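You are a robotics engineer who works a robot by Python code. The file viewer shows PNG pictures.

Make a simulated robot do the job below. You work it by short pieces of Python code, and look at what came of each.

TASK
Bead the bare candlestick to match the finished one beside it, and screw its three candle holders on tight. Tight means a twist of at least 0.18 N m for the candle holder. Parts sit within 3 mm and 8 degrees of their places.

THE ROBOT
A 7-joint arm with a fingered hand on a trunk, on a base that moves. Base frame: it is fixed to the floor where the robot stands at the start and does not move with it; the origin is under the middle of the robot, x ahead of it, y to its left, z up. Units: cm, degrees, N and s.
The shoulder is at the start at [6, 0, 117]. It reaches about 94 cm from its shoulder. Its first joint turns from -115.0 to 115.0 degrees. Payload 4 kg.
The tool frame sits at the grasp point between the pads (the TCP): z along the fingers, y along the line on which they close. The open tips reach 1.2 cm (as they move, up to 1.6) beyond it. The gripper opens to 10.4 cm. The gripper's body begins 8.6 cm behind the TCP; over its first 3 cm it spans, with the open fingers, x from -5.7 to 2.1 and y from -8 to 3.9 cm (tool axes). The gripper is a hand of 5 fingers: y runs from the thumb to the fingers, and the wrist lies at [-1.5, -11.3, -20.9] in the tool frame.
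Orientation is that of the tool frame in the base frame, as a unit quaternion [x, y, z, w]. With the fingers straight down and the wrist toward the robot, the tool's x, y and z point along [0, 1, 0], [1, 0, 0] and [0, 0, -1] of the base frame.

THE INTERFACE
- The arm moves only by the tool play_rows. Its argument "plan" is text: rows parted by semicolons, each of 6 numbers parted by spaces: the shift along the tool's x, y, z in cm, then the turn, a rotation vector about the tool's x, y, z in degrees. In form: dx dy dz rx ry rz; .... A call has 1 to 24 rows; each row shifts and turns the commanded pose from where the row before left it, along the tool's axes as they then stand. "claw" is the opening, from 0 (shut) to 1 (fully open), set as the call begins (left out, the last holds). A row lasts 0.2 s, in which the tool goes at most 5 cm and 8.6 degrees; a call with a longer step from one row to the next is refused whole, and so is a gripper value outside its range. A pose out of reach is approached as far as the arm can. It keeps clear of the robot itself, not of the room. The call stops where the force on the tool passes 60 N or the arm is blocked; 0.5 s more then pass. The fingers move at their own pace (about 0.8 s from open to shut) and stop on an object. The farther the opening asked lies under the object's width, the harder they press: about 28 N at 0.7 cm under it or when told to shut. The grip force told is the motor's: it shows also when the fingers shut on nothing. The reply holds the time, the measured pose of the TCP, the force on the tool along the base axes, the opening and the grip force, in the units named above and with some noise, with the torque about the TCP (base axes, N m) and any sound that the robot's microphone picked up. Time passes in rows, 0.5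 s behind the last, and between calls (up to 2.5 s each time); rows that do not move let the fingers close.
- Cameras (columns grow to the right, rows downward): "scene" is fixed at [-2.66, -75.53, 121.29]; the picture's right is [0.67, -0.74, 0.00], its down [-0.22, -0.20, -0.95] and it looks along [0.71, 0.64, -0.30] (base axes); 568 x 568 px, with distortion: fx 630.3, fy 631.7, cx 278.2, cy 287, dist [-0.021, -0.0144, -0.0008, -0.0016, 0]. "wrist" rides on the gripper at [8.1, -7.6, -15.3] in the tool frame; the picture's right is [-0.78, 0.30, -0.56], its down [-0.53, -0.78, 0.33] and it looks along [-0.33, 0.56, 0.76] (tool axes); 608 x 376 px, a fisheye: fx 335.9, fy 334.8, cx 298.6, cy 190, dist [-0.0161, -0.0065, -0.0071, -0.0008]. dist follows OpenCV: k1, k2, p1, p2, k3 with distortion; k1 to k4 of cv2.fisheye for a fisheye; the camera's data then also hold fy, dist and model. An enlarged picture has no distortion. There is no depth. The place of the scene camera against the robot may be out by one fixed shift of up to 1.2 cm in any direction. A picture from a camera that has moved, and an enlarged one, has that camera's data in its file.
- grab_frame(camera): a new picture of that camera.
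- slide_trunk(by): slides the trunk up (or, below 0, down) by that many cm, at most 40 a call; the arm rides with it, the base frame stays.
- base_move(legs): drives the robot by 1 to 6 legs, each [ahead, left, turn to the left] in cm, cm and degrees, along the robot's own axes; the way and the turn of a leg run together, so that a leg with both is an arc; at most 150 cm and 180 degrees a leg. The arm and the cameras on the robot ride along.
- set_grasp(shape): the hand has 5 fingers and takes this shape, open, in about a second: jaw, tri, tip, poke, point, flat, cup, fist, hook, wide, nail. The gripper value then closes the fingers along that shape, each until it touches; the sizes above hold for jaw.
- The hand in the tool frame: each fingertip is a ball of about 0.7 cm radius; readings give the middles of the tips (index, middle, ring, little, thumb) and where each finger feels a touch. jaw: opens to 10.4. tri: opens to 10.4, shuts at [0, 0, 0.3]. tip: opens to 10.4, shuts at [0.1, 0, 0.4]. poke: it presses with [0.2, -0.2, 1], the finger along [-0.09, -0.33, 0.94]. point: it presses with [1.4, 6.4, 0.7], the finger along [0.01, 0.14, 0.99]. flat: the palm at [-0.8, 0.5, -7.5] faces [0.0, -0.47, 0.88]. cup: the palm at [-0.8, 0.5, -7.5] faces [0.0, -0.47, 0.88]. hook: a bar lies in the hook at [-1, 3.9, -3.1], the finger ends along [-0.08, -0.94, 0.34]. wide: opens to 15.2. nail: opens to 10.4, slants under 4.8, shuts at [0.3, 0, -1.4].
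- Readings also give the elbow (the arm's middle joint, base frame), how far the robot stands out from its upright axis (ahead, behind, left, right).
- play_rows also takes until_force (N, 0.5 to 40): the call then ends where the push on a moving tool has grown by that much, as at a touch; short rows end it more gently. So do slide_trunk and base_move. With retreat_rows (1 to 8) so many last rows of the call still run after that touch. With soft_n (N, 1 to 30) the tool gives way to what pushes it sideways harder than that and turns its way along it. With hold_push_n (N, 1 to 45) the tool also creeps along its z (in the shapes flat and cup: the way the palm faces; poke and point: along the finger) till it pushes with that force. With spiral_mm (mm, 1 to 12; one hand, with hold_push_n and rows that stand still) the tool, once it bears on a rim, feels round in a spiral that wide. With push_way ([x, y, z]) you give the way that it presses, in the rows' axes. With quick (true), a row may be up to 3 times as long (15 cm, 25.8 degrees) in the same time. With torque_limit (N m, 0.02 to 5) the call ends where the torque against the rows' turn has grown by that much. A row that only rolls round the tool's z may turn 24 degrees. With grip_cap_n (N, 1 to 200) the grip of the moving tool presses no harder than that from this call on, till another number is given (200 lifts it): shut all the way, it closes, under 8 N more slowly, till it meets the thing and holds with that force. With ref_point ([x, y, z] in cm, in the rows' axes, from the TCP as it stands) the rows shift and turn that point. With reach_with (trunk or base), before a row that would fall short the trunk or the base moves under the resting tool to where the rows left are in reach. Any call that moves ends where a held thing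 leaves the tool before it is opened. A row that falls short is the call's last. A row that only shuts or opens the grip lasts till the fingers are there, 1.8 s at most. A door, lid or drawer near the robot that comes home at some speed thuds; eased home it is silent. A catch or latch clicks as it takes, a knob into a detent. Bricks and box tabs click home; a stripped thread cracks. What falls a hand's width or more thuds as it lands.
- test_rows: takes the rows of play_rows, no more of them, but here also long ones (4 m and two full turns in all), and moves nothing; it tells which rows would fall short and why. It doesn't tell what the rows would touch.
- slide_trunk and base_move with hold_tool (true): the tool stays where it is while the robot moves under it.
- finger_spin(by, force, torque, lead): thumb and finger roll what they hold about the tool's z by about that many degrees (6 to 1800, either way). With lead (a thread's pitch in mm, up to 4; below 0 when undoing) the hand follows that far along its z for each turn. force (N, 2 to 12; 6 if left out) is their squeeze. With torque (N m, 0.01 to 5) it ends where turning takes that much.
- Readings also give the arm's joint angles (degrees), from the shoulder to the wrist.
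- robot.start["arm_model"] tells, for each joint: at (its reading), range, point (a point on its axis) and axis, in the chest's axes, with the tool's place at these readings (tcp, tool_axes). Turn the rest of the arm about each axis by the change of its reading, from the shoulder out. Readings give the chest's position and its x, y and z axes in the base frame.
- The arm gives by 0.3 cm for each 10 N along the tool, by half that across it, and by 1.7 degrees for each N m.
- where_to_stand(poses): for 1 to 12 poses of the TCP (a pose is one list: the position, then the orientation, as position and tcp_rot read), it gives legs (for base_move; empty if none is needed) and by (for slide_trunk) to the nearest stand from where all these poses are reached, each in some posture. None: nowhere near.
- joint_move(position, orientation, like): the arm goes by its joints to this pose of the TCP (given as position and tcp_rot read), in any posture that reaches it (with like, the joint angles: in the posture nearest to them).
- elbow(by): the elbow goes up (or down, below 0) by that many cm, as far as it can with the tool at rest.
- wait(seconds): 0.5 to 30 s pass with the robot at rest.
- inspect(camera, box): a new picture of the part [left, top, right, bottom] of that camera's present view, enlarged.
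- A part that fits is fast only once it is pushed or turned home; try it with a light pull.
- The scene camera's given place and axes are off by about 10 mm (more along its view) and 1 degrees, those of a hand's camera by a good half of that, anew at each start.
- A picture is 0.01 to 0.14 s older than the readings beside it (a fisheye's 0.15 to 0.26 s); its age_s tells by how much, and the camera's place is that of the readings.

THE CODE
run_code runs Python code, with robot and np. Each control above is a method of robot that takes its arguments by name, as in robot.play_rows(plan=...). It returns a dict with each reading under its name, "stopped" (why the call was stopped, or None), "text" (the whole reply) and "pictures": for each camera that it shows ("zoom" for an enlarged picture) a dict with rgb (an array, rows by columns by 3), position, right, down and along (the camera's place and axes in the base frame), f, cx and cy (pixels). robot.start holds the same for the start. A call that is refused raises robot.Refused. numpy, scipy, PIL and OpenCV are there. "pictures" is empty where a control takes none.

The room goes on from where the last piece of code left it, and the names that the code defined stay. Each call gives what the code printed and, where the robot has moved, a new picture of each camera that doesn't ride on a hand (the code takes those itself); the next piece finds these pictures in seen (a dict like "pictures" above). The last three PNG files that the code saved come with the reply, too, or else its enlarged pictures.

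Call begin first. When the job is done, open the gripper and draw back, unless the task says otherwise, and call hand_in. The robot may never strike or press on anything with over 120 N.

Request:
begin()

```text
The code runs in /workdir/runs/start0.
clock: 0.0
position: [25.24, -31.82, 114.94]
tcp_rot: [0.707, 0.707, -0.001, 0.0]
force: [0.5, 0.1, 0.1]
wrist_torque: [-0.02, 0.01, -0.02]
width: 10.36
finger_force: 0.0
shape: jaw
fingertips: [[0.56, 5.79, 0.27], [-1.06, 5.89, 0.5], [-2.81, 5.9, 0.0], [-4.25, 5.69, -1.86], [0.01, -5.92, 0.21]]
joint angles: [75.1, 5.0, -1.8, 112.1, 42.2, 61.0, -97.4]
elbow: [6.73, -2.68, 152.14]
trunk travel left (down, up): [-75.0, 24.0]
robot x, y, heading: [-0.1, -0.06, 0.2]
stands out: [32.8, 27.6, 27.6, 38.1]
chest position: [0.07, -0.01, 117.01]
chest axes: [[1.0, 0.0, -0.0003], [0.0, 1.0, 0.0002], [0.0003, -0.0002, 1.0]]
at 0 s; pictures: scene
```

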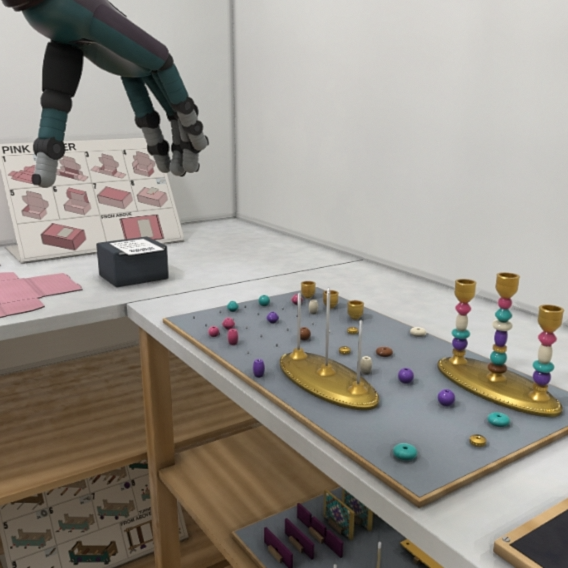

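```python
import numpy as np, cv2, json
from PIL import Image
print({k:v for k,v in robot.start.items() if k not in('pictures','text')})
for k,v in robot.start['pictures'].items(): print(k,{a:b for a,b in v.items() if a!='rgb'})
r=robot.inspect(camera='scene',box=[420,260,568,420]); Image.fromarray(r['pictures']['zoom']['rgb']).save('a.png')
print({a:b for a,b in r['pictures']['zoom'].items() if a!='rgb'}, r['pictures']['zoom']['rgb'].shape)
r=robot.inspect(camera='scene',box=[180,260,400,420]); Image.fromarray(r['pictures']['zoom']['rgb']).save('b.png')
r=robot.grab_frame(camera='wrist'); Image.fromarray(r['pictures']['wrist']['rgb']).save('c.png')
print({a:b for a,b in r['pictures']['wrist'].items() if a!='rgb'})
```

```text
{'stopped': None, 'clock': 0.0, 'position': [25.24, -31.82, 114.94], 'tcp_rot': [0.707, 0.707, -0.001, 0.0], 'force': [0.5, 0.1, 0.1], 'wrist_torque': [-0.02, 0.01, -0.02], 'width': 10.36, 'finger_force': 0.0, 'shape': 'jaw', 'fingertips': [[0.56, 5.79, 0.27], [-1.06, 5.89, 0.5], [-2.81, 5.9, 0.0], [-4.25, 5.69, -1.86], [0.01, -5.92, 0.21]], 'joint angles': [75.1, 5.0, -1.8, 112.1, 42.2, 61.0, -97.4], 'elbow': [6.73, -2.68, 152.14], 'trunk travel left (down, up)': [-75.0, 24.0], 'robot x, y, heading': [-0.1, -0.06, 0.2], 'stands out': [32.8, 27.6, 27.6, 38.1], 'chest position': [0.07, -0.01, 117.01], 'chest axes': [[1.0, 0.0, -0.0003], [0.0, 1.0, 0.0002], [0.0003, -0.0002, 1.0]], 'arm_model': {'at': [75.06, 4.99, -1.78, 112.07, 42.24, 61.01, -97.41], 'range': [[-112.0, 112.0], [-18.0, 155.0], [-147.0, 147.0], [2.0, 152.0], [-164.0, 164.0], [-115.0, 115.0], [-172.0, 172.0]], 'point': [[5.97, 0.02, -9.99], [5.97, 0.02, 0.01], [6.2, -0.86, 10.47], [6.74, -2.91, 34.88], [9.0, -12.63, 29.79], [13.8, -33.28, 18.97], [18.02, -33.28, 13.38]], 'axis': [[0.0003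, -0.0002, -1.0], [0.9662, 0.2577, 0.0002], [0.0222, -0.0839, 0.9962], [0.9737, 0.2277, -0.0025], [0.2017, -0.8675, -0.4547], [0.7919, -0.1288, 0.5969], [0.6019, -0.0002, -0.7986]], 'slides': [False, False, False, False, False, False, False], 'tcp': [25.15, -31.78, -1.96], 'tool_axes': [[0.0, 1.0, -0.0003], [1.0, 0.0, 0.0001], [0.0001, -0.0003, -1.0]]}}
scene {'position': array([ -2.66, -75.53, 121.29]), 'right': array([ 0.6688, -0.7434,  0.    ]), 'down': array([-0.2245, -0.202 , -0.9533]), 'along': array([ 0.7087,  0.6376, -0.302 ]), 'f': 630.3, 'cx': 278.2, 'cy': 287.0, 'fy': 631.7, 'dist': array([-0.021 , -0.0144, -0.0008, -0.0016,  0.    ]), 'model': 'radial', 'age_s': 0.039}
wrist {'position': array([ 17.57, -23.68, 130.28]), 'right': array([ 0.2971, -0.7756,  0.557 ]), 'down': array([-0.7769, -0.5354, -0.3312]), 'along': array([ 0.5551, -0.3343, -0.7616]), 'f': 335.9, 'cx': 298.6, 'cy': 190.0, 'fy': 334.8, 'dist': array([-0.0161, -0.0065, -0.0071, -0.0008]), 'model': 'fisheye', 'age_s': 0.226}
{'position': array([ -2.66, -75.53, 121.29]), 'right': array([ 0.6688, -0.7434,  0.    ]), 'down': array([-0.2245, -0.202 , -0.9533]), 'along': array([ 0.7087,  0.6376, -0.302 ]), 'f': 2224.3, 'cx': -476.6, 'cy': 95.2, 'age_s': 0.039} (568, 568, 3)
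{'position': array([ 17.57, -23.68, 130.28]), 'right': array([ 0.2971, -0.7756,  0.557 ]), 'down': array([-0.7769, -0.5354, -0.3312]), 'along': array([ 0.5551, -0.3343, -0.7616]), 'f': 335.9, 'cx': 298.6, 'cy': 190.0, 'fy': 334.8, 'dist': array([-0.0161, -0.0065, -0.0071, -0.0008]), 'model': 'fisheye', 'age_s': 0.226}
at 0 s; pictures: a.png, b.png, c.png
```

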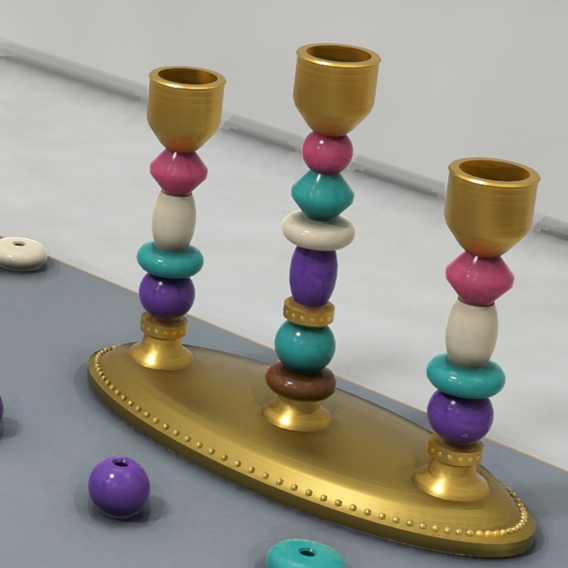

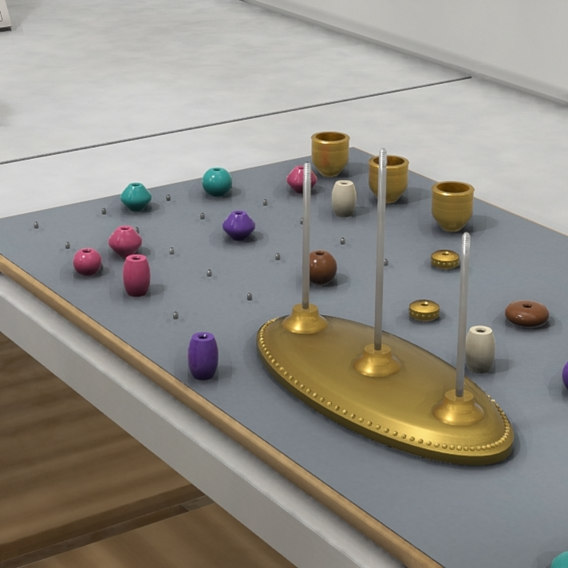

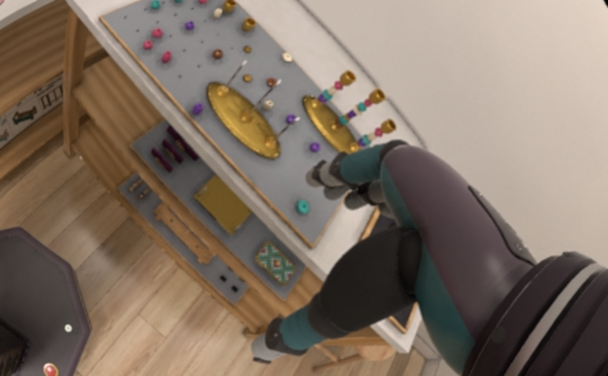

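```python
def zoom(cam,box,name=None):
    r=robot.inspect(camera=cam,box=box); p=r['pictures']['zoom']
    if name: Image.fromarray(p['rgb']).save(name)
    return p
Z0={}
Z0['a']=zoom('scene',[185,275,285,375],'a.png')
Z0['b']=zoom('scene',[280,275,380,375],'b.png')
Z0['c']=zoom('scene',[365,315,525,475],'c.png')
```

```text
at 0 s; pictures: a.png, b.png, c.png
```

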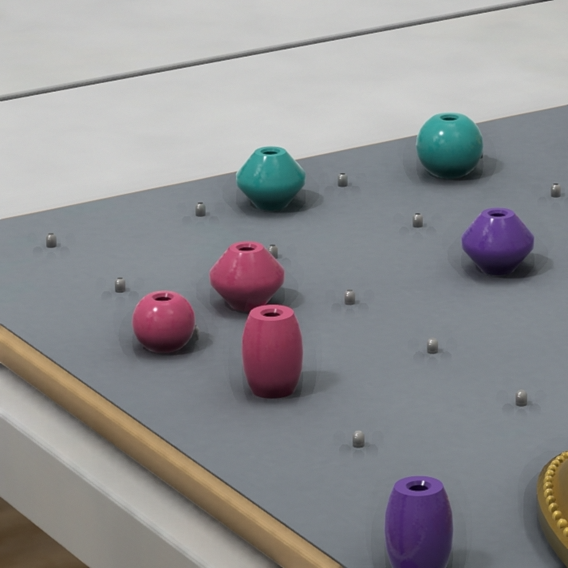

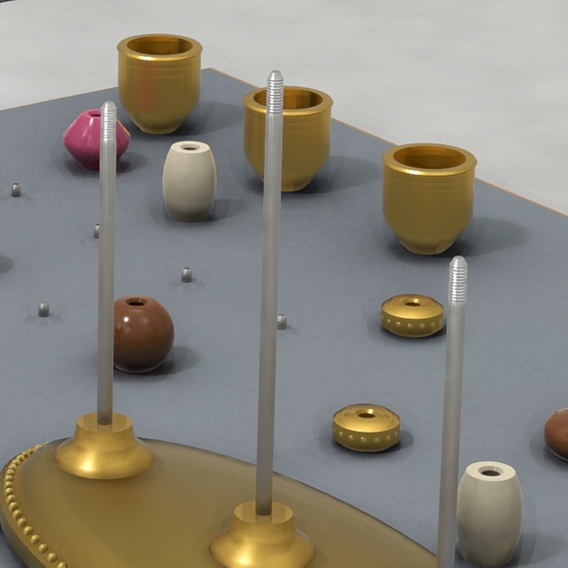

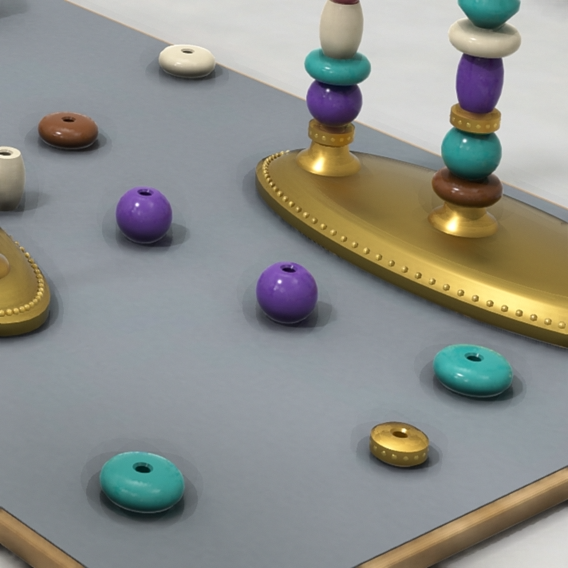

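```python
from scipy.spatial.transform import Rotation as Rot
from scipy.optimize import least_squares
np.set_printoptions(precision=3,suppress=True,linewidth=150)
def ray_cam(p,uv):
    uv=np.array(uv,float).reshape(-1,1,2)
    K=np.array([[p['f'],0,p['cx']],[0,p.get('fy',p['f']),p['cy']],[0,0,1]])
    m=p.get('model')
    if m=='fisheye': xy=cv2.fisheye.undistortPoints(uv,K,np.array(p['dist'],float))
    elif m=='radial': xy=cv2.undistortPoints(uv,K,np.array(p['dist'],float))
    else: xy=cv2.undistortPoints(uv,K,None)
    xy=xy.reshape(-1,2); d=np.c_[xy,np.ones(len(xy))]
    return d/np.linalg.norm(d,axis=1,keepdims=True)
def camR(p): return np.c_[p['right'],p['down'],p['along']]
def ray(p,uv):
    d=(camR(p)@ray_cam(p,uv).T).T[0]
    return np.array(p['position'],float), d/np.linalg.norm(d)
def proj(p,X):
    X=np.array(X,float).reshape(-1,3); c=(X-p['position'])@camR(p)
    K=np.array([[p['f'],0,p['cx']],[0,p.get('fy',p['f']),p['cy']],[0,0,1]])
    m=p.get('model')
    if m=='fisheye': uv=cv2.fisheye.projectPoints(c.reshape(-1,1,3),np.zeros(3),np.zeros(3),K,np.array(p['dist'],float))[0]
    else: uv=cv2.projectPoints(c.reshape(-1,1,3),np.zeros(3),np.zeros(3),K,np.array(p['dist'],float) if m else None)[0]
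    return uv.reshape(-1,2)
def tri(rays):
    A=np.zeros((3,3));b=np.zeros(3)
    for o,d in rays:
        M=np.eye(3)-np.outer(d,d);A+=M;b+=M@o
    X=np.linalg.solve(A,b)
    return X,[float(np.linalg.norm(np.cross(X-o,d))) for o,d in rays]
def onz(p,uv,z):
    o,d=ray(p,uv); return o+d*(z-o[2])/d[2]
S0=robot.start['pictures']['scene'];W0=robot.start['pictures']['wrist']
for n,s,w in [('teal disc',(404,450),(303,206)),('purple barrel',(258,368),(198,109)),('purple ball',(446,398),(314,147)),('cream disc',(418,331),(288,57)),('corner',(420,503),(312,247)),('corner2',(163,320),(100,17)),('midtip',(328,288),(280,82)),('fin mid',(508,277),(378,95))]:
    print(n,tri([ray(S0,s),ray(W0,w)]))
```

```text
teal disc (array([ 49.358, -46.179,  84.277]), [0.5632532109540778, 0.5632532109540902])
purple barrel (array([ 53.069, -21.299,  84.968]), [0.4022189060939322, 0.40221890609393135])
purple ball (array([ 62.689, -44.037,  84.391]), [0.6327441045335381, 0.6327441045335219])
cream disc (array([ 80.799, -29.823,  84.32 ]), [0.4238838917668382, 0.42388389176682634])
corner (array([ 43.899, -51.278,  83.101]), [0.6348427227594763, 0.6348427227594794])
corner2 (array([58.95 ,  6.533, 83.393]), [0.19180455941495317, 0.1918045594149698])
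midtip (array([ 57.532, -29.35 ,  96.774]), [0.5383677772300379, 0.5383677772300611])
fin mid (array([ 71.254, -46.719,  98.392]), [0.7585909548456242, 0.7585909548456229])
at 0 s; pictures: none, as the robot has not moved
```

```python
import time,datetime
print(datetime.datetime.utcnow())
for i in range(6):
    r=robot.wait(seconds=0.5); print(r['position'],r['tcp_rot'],r['force'],r['robot x, y, heading'],r['chest position'])
r=robot.set_grasp(shape='tip'); print(r['text'])
r=robot.play_rows(plan='0 0 0 0 0 0;0 0 0 0 0 0',claw=0.2); print(r['text']); print(r['pictures'].keys())
zoom('scene',[0,0,230,230],'a.png')
r=robot.grab_frame(camera='wrist'); Image.fromarray(r['pictures']['wrist']['rgb']).save('b.png')
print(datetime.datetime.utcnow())
```

```text
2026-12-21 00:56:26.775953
[25.25, -31.82, 114.94] [0.707, 0.707, -0.001, 0.0] [0.1, -0.6, -0.3] [-0.1, -0.06, 0.2] [0.07, -0.01, 117.01]
[25.25, -31.82, 114.94] [0.707, 0.707, -0.001, 0.0] [0.3, 0.0, -0.4] [-0.1, -0.06, 0.2] [0.07, -0.01, 117.01]
[25.25, -31.82, 114.94] [0.707, 0.707, -0.001, 0.0] [0.7, 0.7, 0.1] [-0.1, -0.06, 0.2] [0.07, -0.01, 117.01]
[25.25, -31.82, 114.94] [0.707, 0.707, -0.001, 0.0] [0.3, -1.0, 0.5] [-0.1, -0.06, 0.2] [0.07, -0.01, 117.01]
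[25.25, -31.82, 114.94] [0.707, 0.707, -0.001, 0.0] [-0.4, 0.0, 0.5] [-0.1, -0.06, 0.2] [0.07, -0.01, 117.01]
[25.25, -31.82, 114.94] [0.707, 0.707, -0.001, 0.0] [0.5, -0.8, 1.2] [-0.1, -0.06, 0.2] [0.07, -0.01, 117.01]
clock: 4.0
position: [25.24, -31.82, 114.94]
tcp_rot: [0.707, 0.707, -0.001, 0.0]
force: [-0.6, 0.2, -0.6]
wrist_torque: [-0.01, 0.01, -0.01]
width: 9.79
finger_force: 0.1
shape: tip
fingertips: [[0.0, 5.78, 0.24], [-0.94, -0.33, -4.3], [-2.54, -0.69, -5.21], [-3.6, -0.86, -5.44], [0.01, -5.92, 0.21]]
joint angles: [75.1, 5.0, -1.8, 112.1, 42.3, 61.0, -97.4]
elbow: [6.73, -2.68, 152.14]
trunk travel left (down, up): [-75.0, 24.0]
robot x, y, heading: [-0.1, -0.06, 0.2]
stands out: [31.9, 27.6, 27.6, 38.1]
chest position: [0.07, -0.01, 117.01]
chest axes: [[1.0, 0.0, -0.0002], [0.0, 1.0, 0.0002], [0.0002, -0.0002, 1.0]]
clock: 6.3
position: [25.24, -31.82, 114.94]
tcp_rot: [0.707, 0.707, -0.001, 0.0]
force: [0.7, 0.3, 0.0]
mean force: [-0.02, 0.14, 0.02]
wrist_torque: [0.0, -0.01, -0.01]
width: 1.92
finger_force: 0.3
shape: tip
fingertips: [[0.03, 1.17, 0.24], [-0.9, -0.36, -4.85], [-2.5, -0.66, -5.59], [-3.54, -0.83, -6.17], [-0.01, -1.53, 0.18]]
joint angles: [75.1, 5.0, -1.8, 112.1, 42.2, 61.0, -97.4]
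elbow: [6.73, -2.68, 152.14]
joints allow a turn about the tool's z of: [50.0, -150.0]
trunk travel left (down, up): [-75.0, 24.0]
robot x, y, heading: [-0.1, -0.06, 0.2]
stands out: [29.4, 27.6, 27.6, 38.1]
chest position: [0.07, -0.01, 117.01]
chest axes: [[1.0, 0.0, -0.0003], [0.0, 1.0, 0.0002], [0.0003, -0.0002, 1.0]]
dict_keys([])
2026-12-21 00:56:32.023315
at 6 s; pictures: scene, a.png, b.png
```

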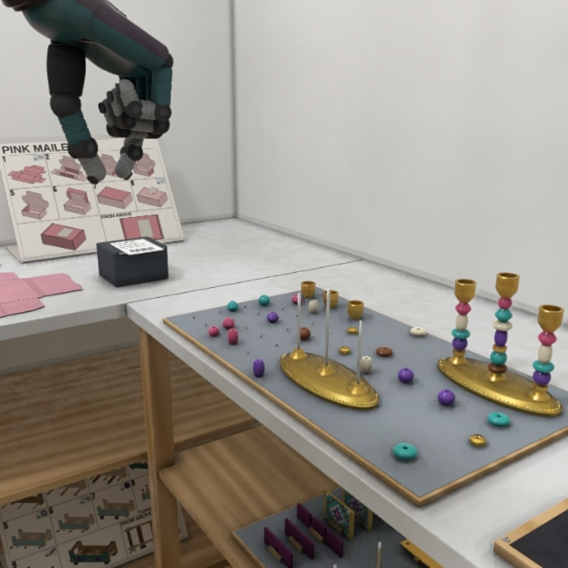

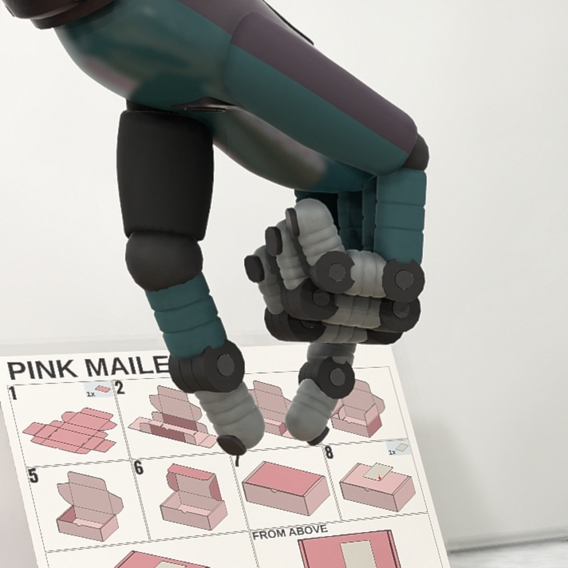

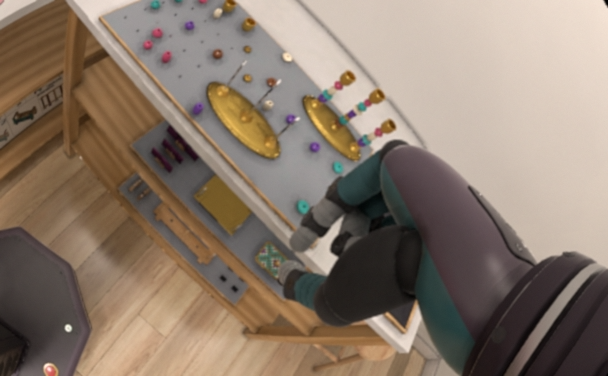

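```python
ST={'r':r}
def upd(r):
    if 'position' in r and 'tcp_rot' in r: ST['r']=r
    return r
def pose():
    r=ST['r']; return np.array(r['position'],float),Rot.from_quat(r['tcp_rot'])
R0=Rot.from_matrix(np.array([[0,1,0],[1,0,0],[0,0,-1.]]).T)
def Ryaw(a): return Rot.from_euler('z',a,degrees=True)*R0
def rows_to(p0,r0,p1,r1,step=3.0,astep=6.0,nmin=1):
    dv=(r0.inv()*r1).as_rotvec()
    n=int(max(nmin,np.ceil(np.linalg.norm(p1-p0)/step),np.ceil(np.degrees(np.linalg.norm(dv))/astep)))
    rows=[]
    for i in range(n):
        ri=r0*Rot.from_rotvec(dv*i/n)
        rows.append(np.r_[ri.inv().apply((p1-p0)/n),np.degrees(dv/n)])
    return rows
def fmt(rows): return ';'.join(' '.join('%.4f'%x for x in r) for r in rows)
def play(rows,**k):
    r=upd(robot.play_rows(plan=fmt(rows),**k))
    if r['stopped']: print('STOPPED:',r['stopped'])
    return r
ZR=np.zeros(6)
def goto(p,R=None,step=3.0,astep=6.0,**k):
    p0,r0=pose(); R=r0 if R is None else R
    rows=rows_to(p0,r0,np.array(p,float),R,step,astep)
    for i in range(0,len(rows),24):
        r=play(rows[i:i+24],**k)
        if r['stopped']: break
    return r
def err(p,R):
    p0,r0=pose(); return p0-np.array(p), np.degrees((r0*R.inv()).as_rotvec())
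def brief(r=None):
    r=r or ST['r']
    print({k:r[k] for k in ['clock','position','tcp_rot','force','mean force','wrist_torque','width','finger_force'] if k in r}, 'tips',r['fingertips'][0],r['fingertips'][4], {k:v for k,v in r.items() if 'touch' in k or 'sound' in k or 'heard' in k})
def grab(cam='wrist',name=None):
    r=robot.grab_frame(camera=cam); p=r['pictures'][cam]
    if name: Image.fromarray(p['rgb']).save(name)
    return p
r=upd(robot.wait(seconds=1)); brief()
r=goto([50,-30,110],R0); print(r['text']); print(err([50,-30,110],R0))
r=upd(robot.wait(seconds=1)); brief()
r=play([ZR]); brief()
r=play([ZR]); brief()
p=grab('wrist','a.png'); print({a:b for a,b in p.items() if a!='rgb'})
```

```text
{'clock': 7.3, 'position': [25.24, -31.82, 114.94], 'tcp_rot': [0.707, 0.707, -0.001, 0.0], 'force': [0.5, 0.4, -0.6], 'mean force': [-0.02, 0.19, 0.02], 'wrist_torque': [0.0, -0.02, -0.01], 'width': 2.06, 'finger_force': 0.0} tips [-0.01, 1.68, 0.41] [-0.04, -1.83, 0.41] {}
clock: 10.6
position: [50.02, -30.04, 110.08]
tcp_rot: [0.707, 0.707, -0.002, 0.0]
force: [-0.5, -0.3, -0.2]
wrist_torque: [0.0, -0.03, 0.0]
width: 2.06
finger_force: 0.1
shape: tip
fingertips: [[-0.01, 1.68, 0.41], [-1.0, -0.37, -4.72], [-2.5, -0.66, -5.59], [-3.54, -0.83, -6.17], [-0.04, -1.83, 0.41]]
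joint angles: [49.5, 25.5, 7.0, 94.7, 37.0, 37.8, -69.2]
elbow: [15.74, -11.42, 148.85]
joints allow a turn about the tool's z of: [180.0, -120.0]
trunk travel left (down, up): [-75.0, 24.0]
robot x, y, heading: [-0.1, -0.06, 0.2]
stands out: [54.3, 27.6, 27.6, 37.2]
chest position: [0.09, -0.1, 117.0]
chest axes: [[1.0, 0.0, -0.0011], [0.0, 1.0, 0.0004], [0.0011, -0.0004, 1.0]]
(array([ 0.02, -0.04,  0.08]), array([-0.162,  0.162,  0.   ]))
{'clock': 11.6, 'position': [50.01, -30.04, 110.09], 'tcp_rot': [0.707, 0.707, -0.002, 0.0], 'force': [-0.7, 1.1, 0.4], 'mean force': [0.07, -0.16, -0.07], 'wrist_torque': [0.04, 0.05, 0.02], 'width': 2.06, 'finger_force': 0.1} tips [-0.01, 1.68, 0.41] [-0.04, -1.83, 0.41] {}
{'clock': 11.9, 'position': [50.01, -30.04, 110.09], 'tcp_rot': [0.707, 0.707, -0.002, 0.0], 'force': [-0.3, 0.1, -0.6], 'mean force': [-0.32, 0.57, -0.05], 'wrist_torque': [-0.02, -0.01, 0.01], 'width': 2.06, 'finger_force': 0.1} tips [-0.01, 1.68, 0.41] [-0.04, -1.83, 0.41] {}
{'clock': 12.2, 'position': [50.01, -30.03, 110.09], 'tcp_rot': [0.707, 0.707, -0.002, 0.0], 'force': [0.1, 0.6, -0.1], 'mean force': [0.1, -0.23, -0.02], 'wrist_torque': [0.03, -0.01, -0.01], 'width': 2.06, 'finger_force': 0.1} tips [-0.01, 1.68, 0.41] [-0.04, -1.83, 0.41] {}
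{'position': array([ 42.36, -21.91, 125.49]), 'right': array([ 0.298, -0.776,  0.556]), 'down': array([-0.777, -0.535, -0.331]), 'along': array([ 0.554, -0.333, -0.763]), 'f': 335.9, 'cx': 298.6, 'cy': 190.0, 'fy': 334.8, 'dist': array([-0.016, -0.006, -0.007, -0.001]), 'model': 'fisheye', 'age_s': 0.218}
at 12 s; pictures: scene, a.png
```

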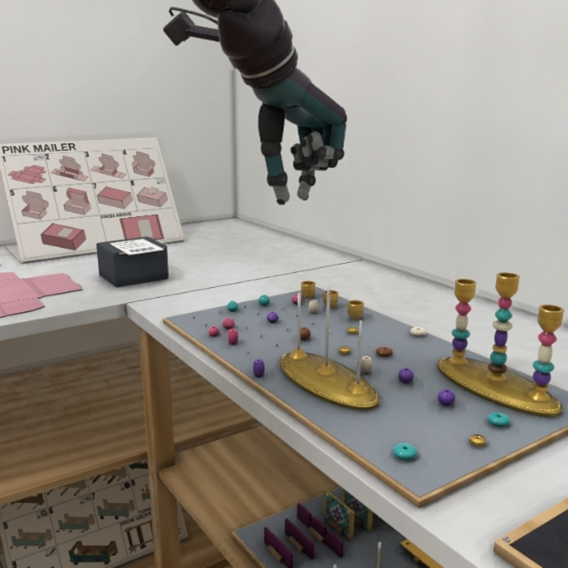

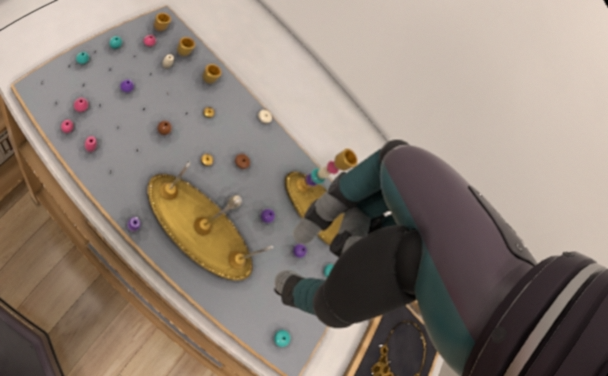

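```python
W1=p
init={'teal_bic':((232.6,301.6),(82,57)),'teal_ball':((264.2,295.6),(115,41)),'pink_bicA':((296,294.5),(149,39)),'purp_bic':((272.5,312.5),(127,85)),
'pink_bicB':((228.5,318.5),(80,103)),'pink_ball':((213.7,327.3),(67,125)),'pink_bar':((233,330),(90,142)),'cream_barA':((313.5,301),(169,58)),
'hold1':((308,283),(162,19)),'hold2':((331,292),(186,44)),'hold3':((355.7,302.5),(212,71)),'brown_ball':((304,328),(164,126)),
'spA':((352.6,328),(209,112)),'spB':((344.6,348),(207,159)),'brown_disc':((384,348.6),(242,160)),'cream_disc':((417.5,328),(265,115)),
'cream_barB':((366.4,358),(236,200)),'purp_bar':((258.7,360.7),(134,222)),'purp_ballA':((406,369),(268,215)),'purp_ballB':((446.3,390.6),(300,250)),
'teal_discA':((405.3,446.8),(282,338)),'rodL':((299,292.8),(190,163)),'rodM':((328.5,287.5),(240,199)),'rodR':((360.7,320.2),(272,247))}
P={}
for n,(s,w) in init.items():
    X,e=tri([ray(S0,s),ray(W1,w)]);P[n]=X;print(n,X,np.round(e[0],2))
P['teal_discB']=onz(S0,(498.5,415.6),P['teal_discA'][2]);P['spC']=onz(S0,(477.7,437),P['spB'][2]);print(P['teal_discB'],P['spC'])
z=zoom('wrist',[140,150,290,300],'a.png');print(z['rgb'].shape,{a:b for a,b in z.items() if a!='rgb'})
z=zoom('wrist',[50,30,150,130],'b.png');print(z['rgb'].shape,{a:b for a,b in z.items() if a!='rgb'})
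```

```text
teal_bic [68.997 -0.259 85.789] 0.11
teal_ball [74.946 -2.094 85.786] 0.2
pink_bicA [79.201 -5.94  85.777] 0.19
purp_bic [69.577 -9.048 85.717] 0.17
pink_bicB [62.912 -5.548 85.668] 0.14
pink_ball [59.295 -6.104 85.355] 0.04
pink_bar [ 59.046 -10.573  86.128] 0.15
cream_barA [ 78.044 -10.92   85.973] 0.18
hold1 [83.832 -4.91  86.641] 0.2
hold2 [ 82.146 -11.453  86.664] 0.29
hold3 [ 80.615 -17.842  86.537] 0.32
brown_ball [ 67.615 -17.329  85.642] 0.29
spA [ 74.955 -21.387  84.544] 0.26
spB [ 67.826 -25.045  84.414] 0.25
brown_disc [ 71.141 -29.686  84.51 ] 0.35
cream_disc [ 81.32  -29.371  84.667] 0.37
cream_barB [ 64.109 -31.318  85.848] 0.34
purp_bar [ 53.763 -20.998  85.948] 0.16
purp_ballA [ 65.241 -36.758  85.385] 0.49
purp_ballB [ 63.212 -43.676  85.244] 0.57
teal_discA [ 50.001 -45.928  84.465] 0.47
rodL [ 59.92  -22.899  94.52 ] 0.12
rodM [ 58.37  -28.999  96.88 ] 0.21
rodR [ 56.818 -35.157  94.408] 0.23
[ 63.839 -50.734  84.465] [ 57.776 -50.975  84.414]
(608, 608, 3) {'position': array([ 42.36, -21.91, 125.49]), 'right': array([ 0.298, -0.776,  0.556]), 'down': array([-0.777, -0.535, -0.331]), 'along': array([ 0.554, -0.333, -0.763]), 'f': 1190.6, 'cx': 638.7, 'cy': 159.1, 'age_s': 0.218}
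(608, 608, 3) {'position': array([ 42.36, -21.91, 125.49]), 'right': array([ 0.298, -0.776,  0.556]), 'down': array([-0.777, -0.535, -0.331]), 'along': array([ 0.554, -0.333, -0.763]), 'f': 1052.5, 'cx': 1114.7, 'cy': 766.5, 'age_s': 0.218}
at 12 s; pictures: a.png, b.png
```

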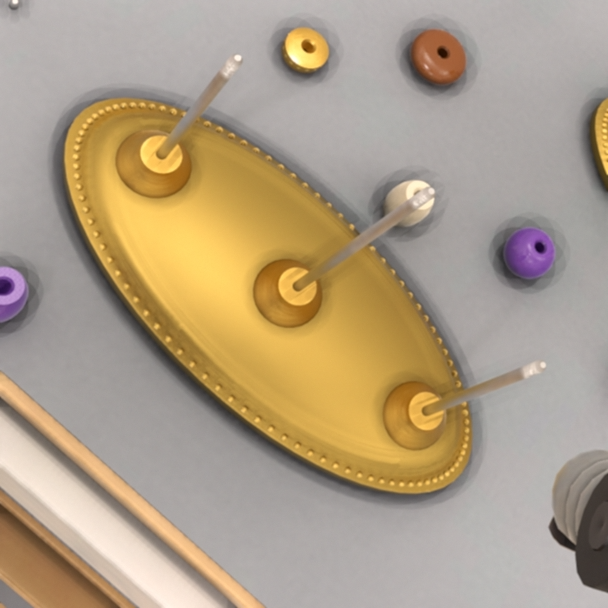

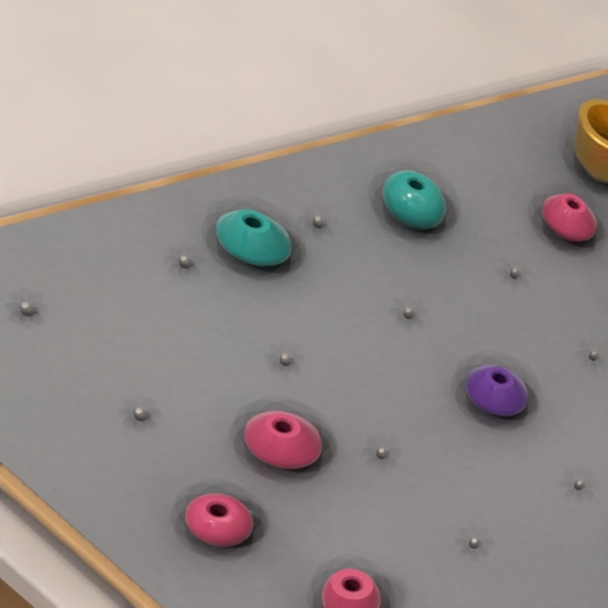

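```python
CAL={'wrist':np.zeros(6),'scene':np.zeros(6)}  # rotvec(rad, cam frame), shift (cam frame)
def corr(pos,Rm,c):
    return pos+Rm@c[3:6], Rm@Rot.from_rotvec(c[:3]).as_matrix()
def orth(M):
    u,s,vt=np.linalg.svd(M);return u@vt
def fix(p,cam):
    q=dict(p); pos,Rm=corr(np.array(p['position'],float),orth(camR(p)),CAL[cam])
    q['position']=pos;q['right'],q['down'],q['along']=Rm.T;q['nom']=(np.array(p['position'],float),orth(camR(p)));q['cam']=cam
    return q
FULL={'scene':S0}
def refresh():
    FULL['wrist']=grab('wrist'); return FULL['wrist']
def look(cam,X,half=2.0,N=240):
    """rectified upright close-up centred on X, +-half cm"""
    X=np.array(X,float)
    F=fix(FULL[cam],cam); o=F['position']; D=np.linalg.norm(X-o); a=(X-o)/D
    rt=np.cross(a,[0,0,1.]); 
    if np.linalg.norm(rt)<1e-3: rt=np.array([0,-1.,0])
    rt/=np.linalg.norm(rt); dn=np.cross(a,rt)
    cs=np.array([X+half*(i*rt+j*dn) for i in(-1,0,1) for j in(-1,0,1)])
    uv=proj(F,cs); H,W=FULL[cam]['rgb'].shape[:2]
    box=[max(0,np.floor(uv[:,0].min())-1),max(0,np.floor(uv[:,1].min())-1),min(W,np.ceil(uv[:,0].max())+1),min(H,np.ceil(uv[:,1].max())+1)]
    if box[2]-box[0]<8 or box[3]-box[1]<8: return None
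    z=fix(zoom(cam,[int(b) for b in box]),cam)
    f=N/2/half*D
    Rv=np.c_[rt,dn,a]; Kv=np.array([[f,0,(N-1)/2],[0,f,(N-1)/2],[0,0,1]]); Kz=np.array([[z['f'],0,z['cx']],[0,z['f'],z['cy']],[0,0,1]])
    Hm=Kz@camR(z).T@Rv@np.linalg.inv(Kv)
    src=z['rgb']; sc=z['f']/f
    if sc>1.5: src=cv2.GaussianBlur(src,(0,0),0.4*sc)
    img=cv2.warpPerspective(src,Hm,(N,N),flags=cv2.INTER_CUBIC|cv2.WARP_INVERSE_MAP)
    return dict(rgb=img,position=z['position'],right=rt,down=dn,along=a,f=f,cx=(N-1)/2,cy=(N-1)/2,cam=cam,nom=z['nom'],Rc=camR(z),ppc=N/2/half,X=X)
def obs(v,uv):
    o,d=ray(v,uv); return dict(cam=v['cam'],nom=v['nom'],dc=v['Rc'].T@d)
def oray(ob,cal=None):
    pos,Rm=corr(*ob['nom'],(cal or CAL)[ob['cam']]); return pos,Rm@ob['dc']
def montage(ims,cols,name,labels=None):
    h=max(i.shape[0] for i in ims);w=max(i.shape[1] for i in ims);rows=-(-len(ims)//cols)
    M=np.zeros((rows*h,cols*w,3),np.uint8)
    for k,i in enumerate(ims):
        i=np.ascontiguousarray(i.copy())
        if labels: cv2.putText(i,str(labels[k]),(3,13),0,0.45,(255,255,0),1)
        M[k//cols*h:k//cols*h+i.shape[0],k%cols*w:k%cols*w+i.shape[1]]=i
    Image.fromarray(M).save(name)
def mark(img,uv,c=(255,0,0),s=5):
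    img=np.ascontiguousarray(img.copy())
    for u in np.array(uv,float).reshape(-1,2):
        cv2.drawMarker(img,(int(round(u[0])),int(round(u[1]))),c,cv2.MARKER_CROSS,s*2,1)
    return img
refresh()
t=time.time()
names=list(P)
VS={n:look('scene',P[n],1.5,180) for n in names}
VW={n:look('wrist',P[n],1.5,180) for n in names}
print(time.time()-t)
montage([VS[n]['rgb'] for n in names],7,'a.png',names)
montage([VW[n]['rgb'] for n in names],7,'b.png',names)
```

```text
36.428653717041016
at 12 s; pictures: a.png, b.png
```

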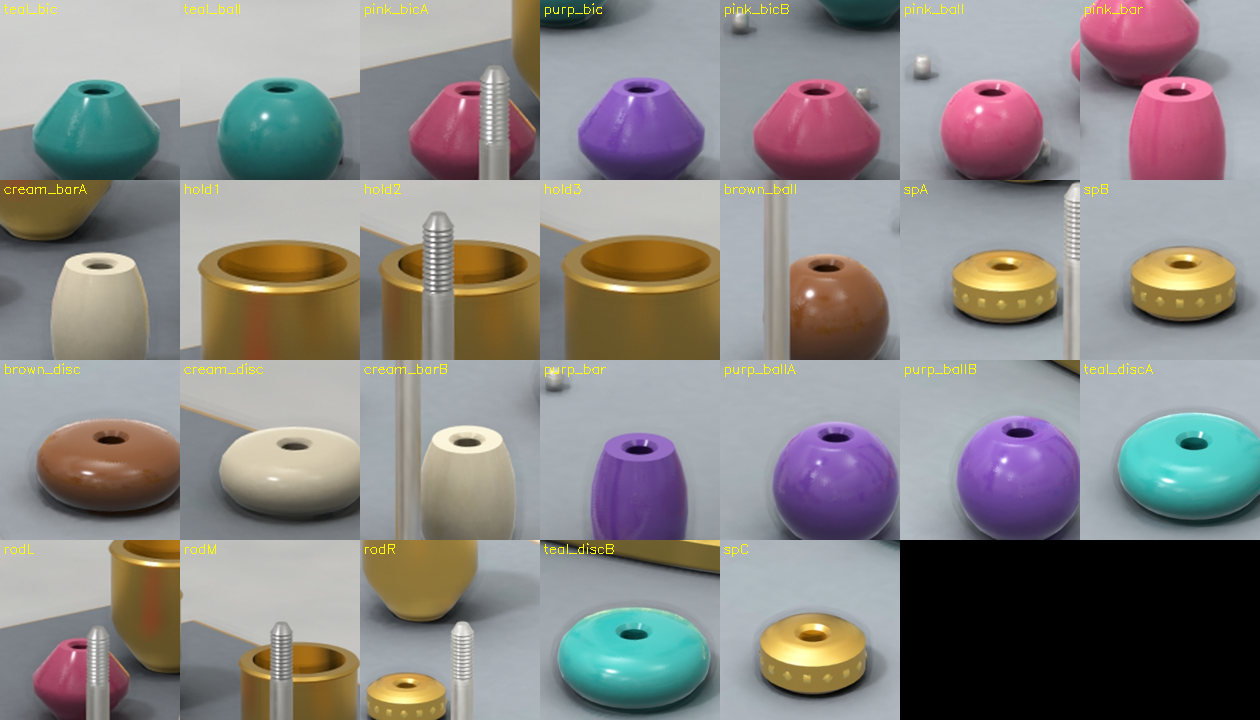

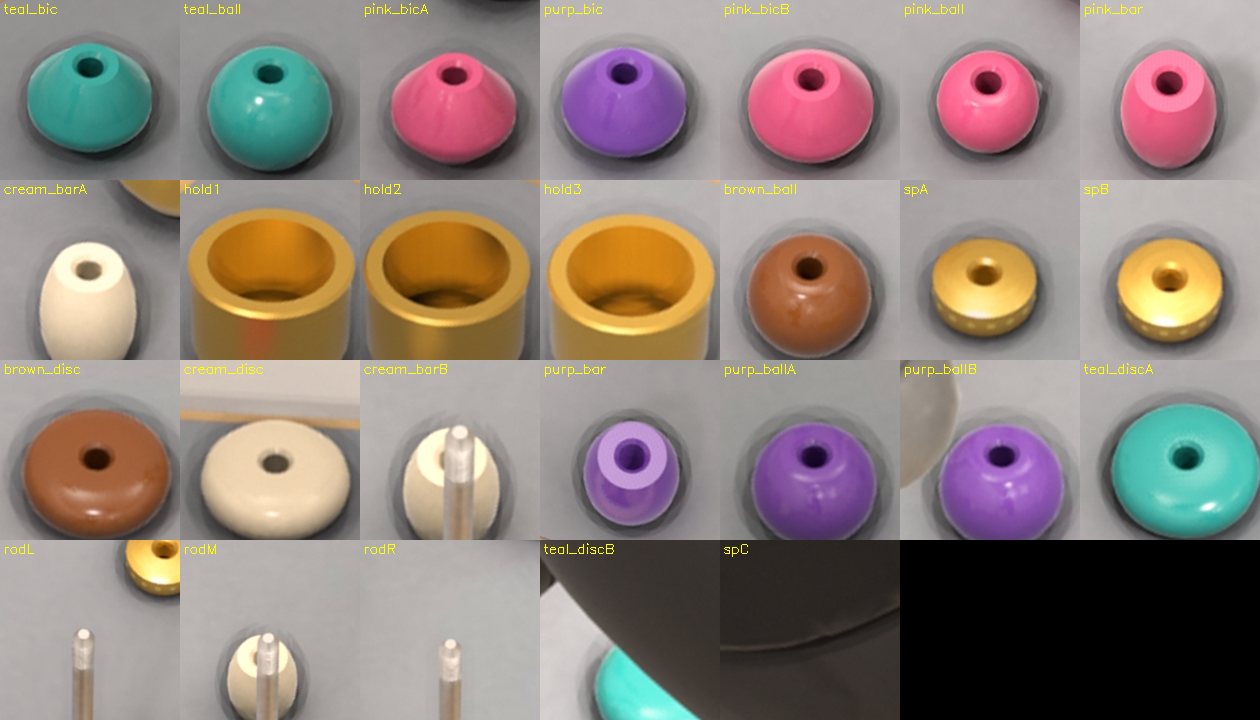

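```python
from scipy import ndimage as ndi
def find_hole(v,c=None,rad=0.6):
    img=v['rgb'].astype(float); g=img.max(2); ppc=v['ppc']; N=g.shape[0]
    c=np.array([v['cx'],v['cy']]) if c is None else np.array(c)
    yy,xx=np.mgrid[:N,:N]
    s1=ndi.gaussian_filter(g,0.06*ppc); s2=ndi.gaussian_filter(g,0.25*ppc)
    sc=s1/(s2+5); sc[np.hypot(xx-c[0],yy-c[1])>rad*ppc]=9
    y0,x0=np.unravel_index(np.argmin(sc),sc.shape)
    rr=np.hypot(xx-x0,yy-y0); gs=ndi.gaussian_filter(g,0.015*ppc)
    bg=np.median(gs[(rr>0.3*ppc)&(rr<0.42*ppc)]); lo=s1[y0,x0]
    m=(gs<lo+0.5*(bg-lo))&(rr<0.42*ppc); lab,_=ndi.label(m); m=ndi.binary_fill_holes(lab==lab[y0,x0])
    return np.array([xx[m].mean(),yy[m].mean()]), m.sum()/ppc**2, lo/bg
beads=[n for n in names if not n.startswith(('hold','rod'))]
OBS=[]
def det(V,skip=(),name=None,tag=''):
    ims=[];lab=[];out=[]
    for n,v in V.items():
        if n in skip or v is None or n not in beads: continue
        uv,a,q=find_hole(v); ims.append(mark(v['rgb'],uv)); lab.append('%s %.2f %.2f'%(n,a,q))
        o=obs(v,uv);o.update(n=n,tag=tag,a=a,q=q);out.append(o)
    if name: montage(ims,7,name,lab)
    return out
OBS+=det(VS,skip=['pink_bicA'],name='a.png',tag='S')
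OBS+=det(VW,skip=['cream_barB','teal_discB','spC'],name='b.png',tag='W1')
for n,uv in [('rodL',(97.5,88)),('rodM',(101.5,83)),('rodR',(102.5,83))]:
    o=obs(VS[n],uv);o.update(n=n,tag='S');OBS.append(o)
for n,uv in [('rodL',(83.5,94)),('rodM',(88,97)),('rodR',(90.5,103.5))]:
    o=obs(VW[n],uv);o.update(n=n,tag='W1');OBS.append(o)
for yaw,pp in [(45,[58,-38,106]),(-45,[55,-25,106]),(0,[62,-18,106]),(-80,[58,-22,106]),(0,[52,-47,105])]:
    p0,r0=pose(); rows=rows_to(p0,r0,np.array(pp,float),Ryaw(yaw),50,50)
    print(yaw,robot.test_rows(plan=fmt(rows))['text'])
```

```text
45 every row is in reach
fingertips at the last pose, as now bent (base frame): [[59.1, -36.8, 105.6], [58.3, -38.9, 110.7], [59.2, -40.2, 111.6], [59.9, -41.1, 112.2], [56.7, -39.2, 105.7]]
-45 every row is in reach
fingertips at the last pose, as now bent (base frame): [[56.1, -26.2, 105.6], [54.0, -25.3, 110.7], [52.7, -26.3, 111.6], [51.8, -27.0, 112.2], [53.7, -23.7, 105.7]]
0 every row is in reach
fingertips at the last pose, as now bent (base frame): [[63.6, -18.0, 105.7], [61.5, -18.9, 110.8], [61.2, -20.5, 111.7], [61.1, -21.6, 112.3], [60.1, -18.0, 105.8]]
-80 every row is in reach
fingertips at the last pose, as now bent (base frame): [[58.2, -23.6, 105.7], [57.0, -21.7, 110.8], [55.3, -21.7, 111.7], [54.2, -21.8, 112.3], [57.6, -20.2, 105.8]]
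0 every row is in reach
fingertips at the last pose, as now bent (base frame): [[53.6, -47.0, 104.5], [51.5, -47.9, 109.6], [51.2, -49.5, 110.5], [51.1, -50.6, 111.1], [50.1, -47.0, 104.6]]
at 12 s; pictures: scene, a.png, b.png
```

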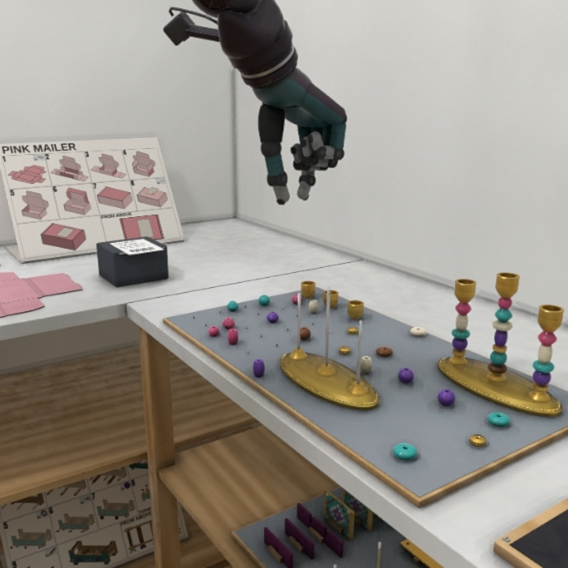

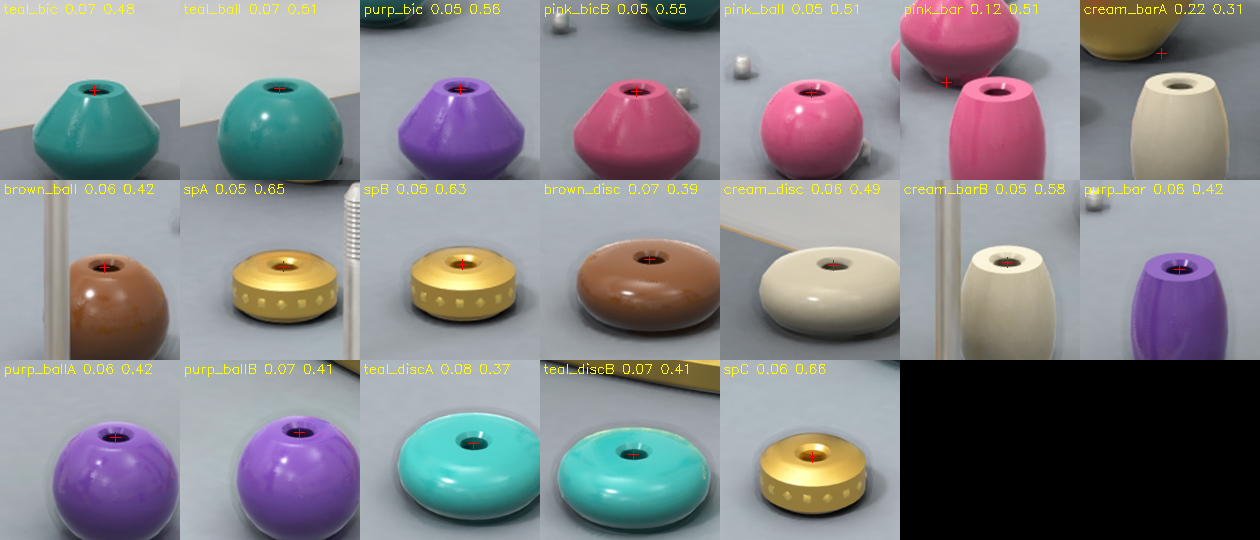

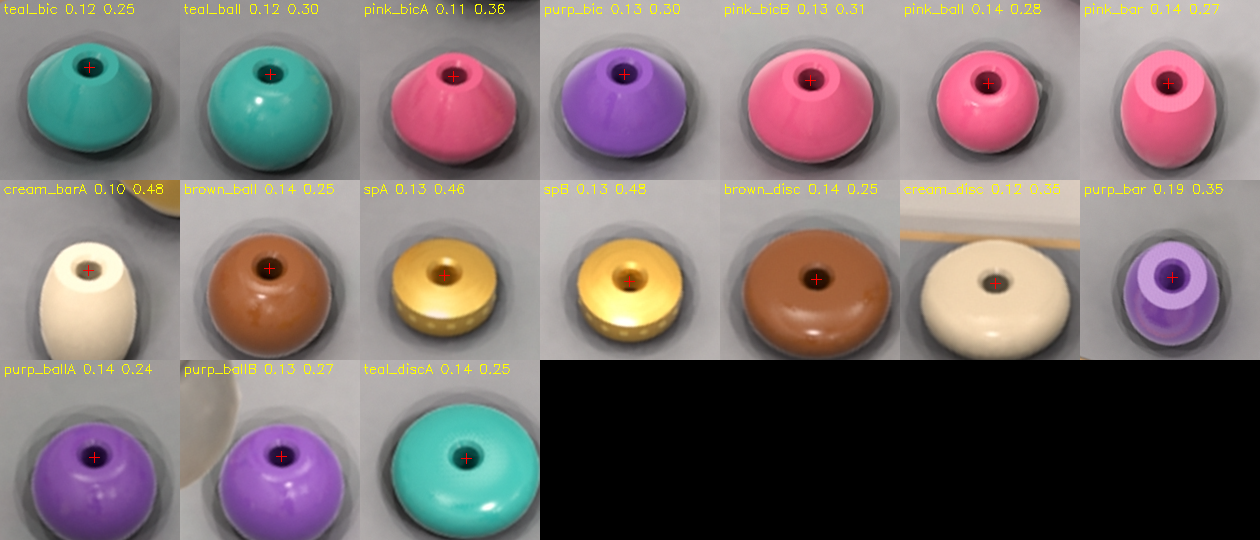

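```python
OBS=[o for o in OBS if not(o['tag']=='S' and o['n'] in('pink_bar','cream_barA'))]
for n,c in [('pink_bar',(96,92)),('cream_barA',(99,85))]:
    uv,a,q=find_hole(VS[n],c,0.15);o=obs(VS[n],uv);o.update(n=n,tag='S');OBS.append(o);print(uv)
SUR={}
def survey(tag,yaw,pp,name):
    goto(pp,Ryaw(yaw)); upd(robot.wait(seconds=0.7)); print(err(pp,Ryaw(yaw)),ST['r']['joint angles'])
    refresh()
    V={n:look('wrist',P[n],1.5,180) for n in names}; SUR[tag]=V
    ims=[];lab=[]
    for n,v in V.items():
        if v is None or n.startswith('hold'): continue
        if n in beads:
            uv,a,q=find_hole(v,rad=0.8); v['uv']=uv; ims.append(mark(v['rgb'],uv,(255,255,255))); lab.append('%s %.2f %.2f'%(n,a,q))
        else: ims.append(v['rgb']);lab.append(n)
    montage(ims,7,name,lab)
survey('W2',45,[58,-38,106],'a.png')
survey('W3',-45,[55,-25,106],'b.png')
```

```text
[96.381 91.642]
[98.862 85.158]
(array([-0.01,  0.1 , -0.15]), array([ 0.212, -0.088, -0.028])) [51.0, 61.6, 13.5, 40.4, 25.9, 79.4, -94.5]
(array([ 0.06, -0.01,  0.14]), array([-0.212, -0.088, -0.078])) [-6.4, 32.4, -40.4, 100.6, 21.9, 19.0, 3.8]
at 19 s; pictures: scene, a.png, b.png
```

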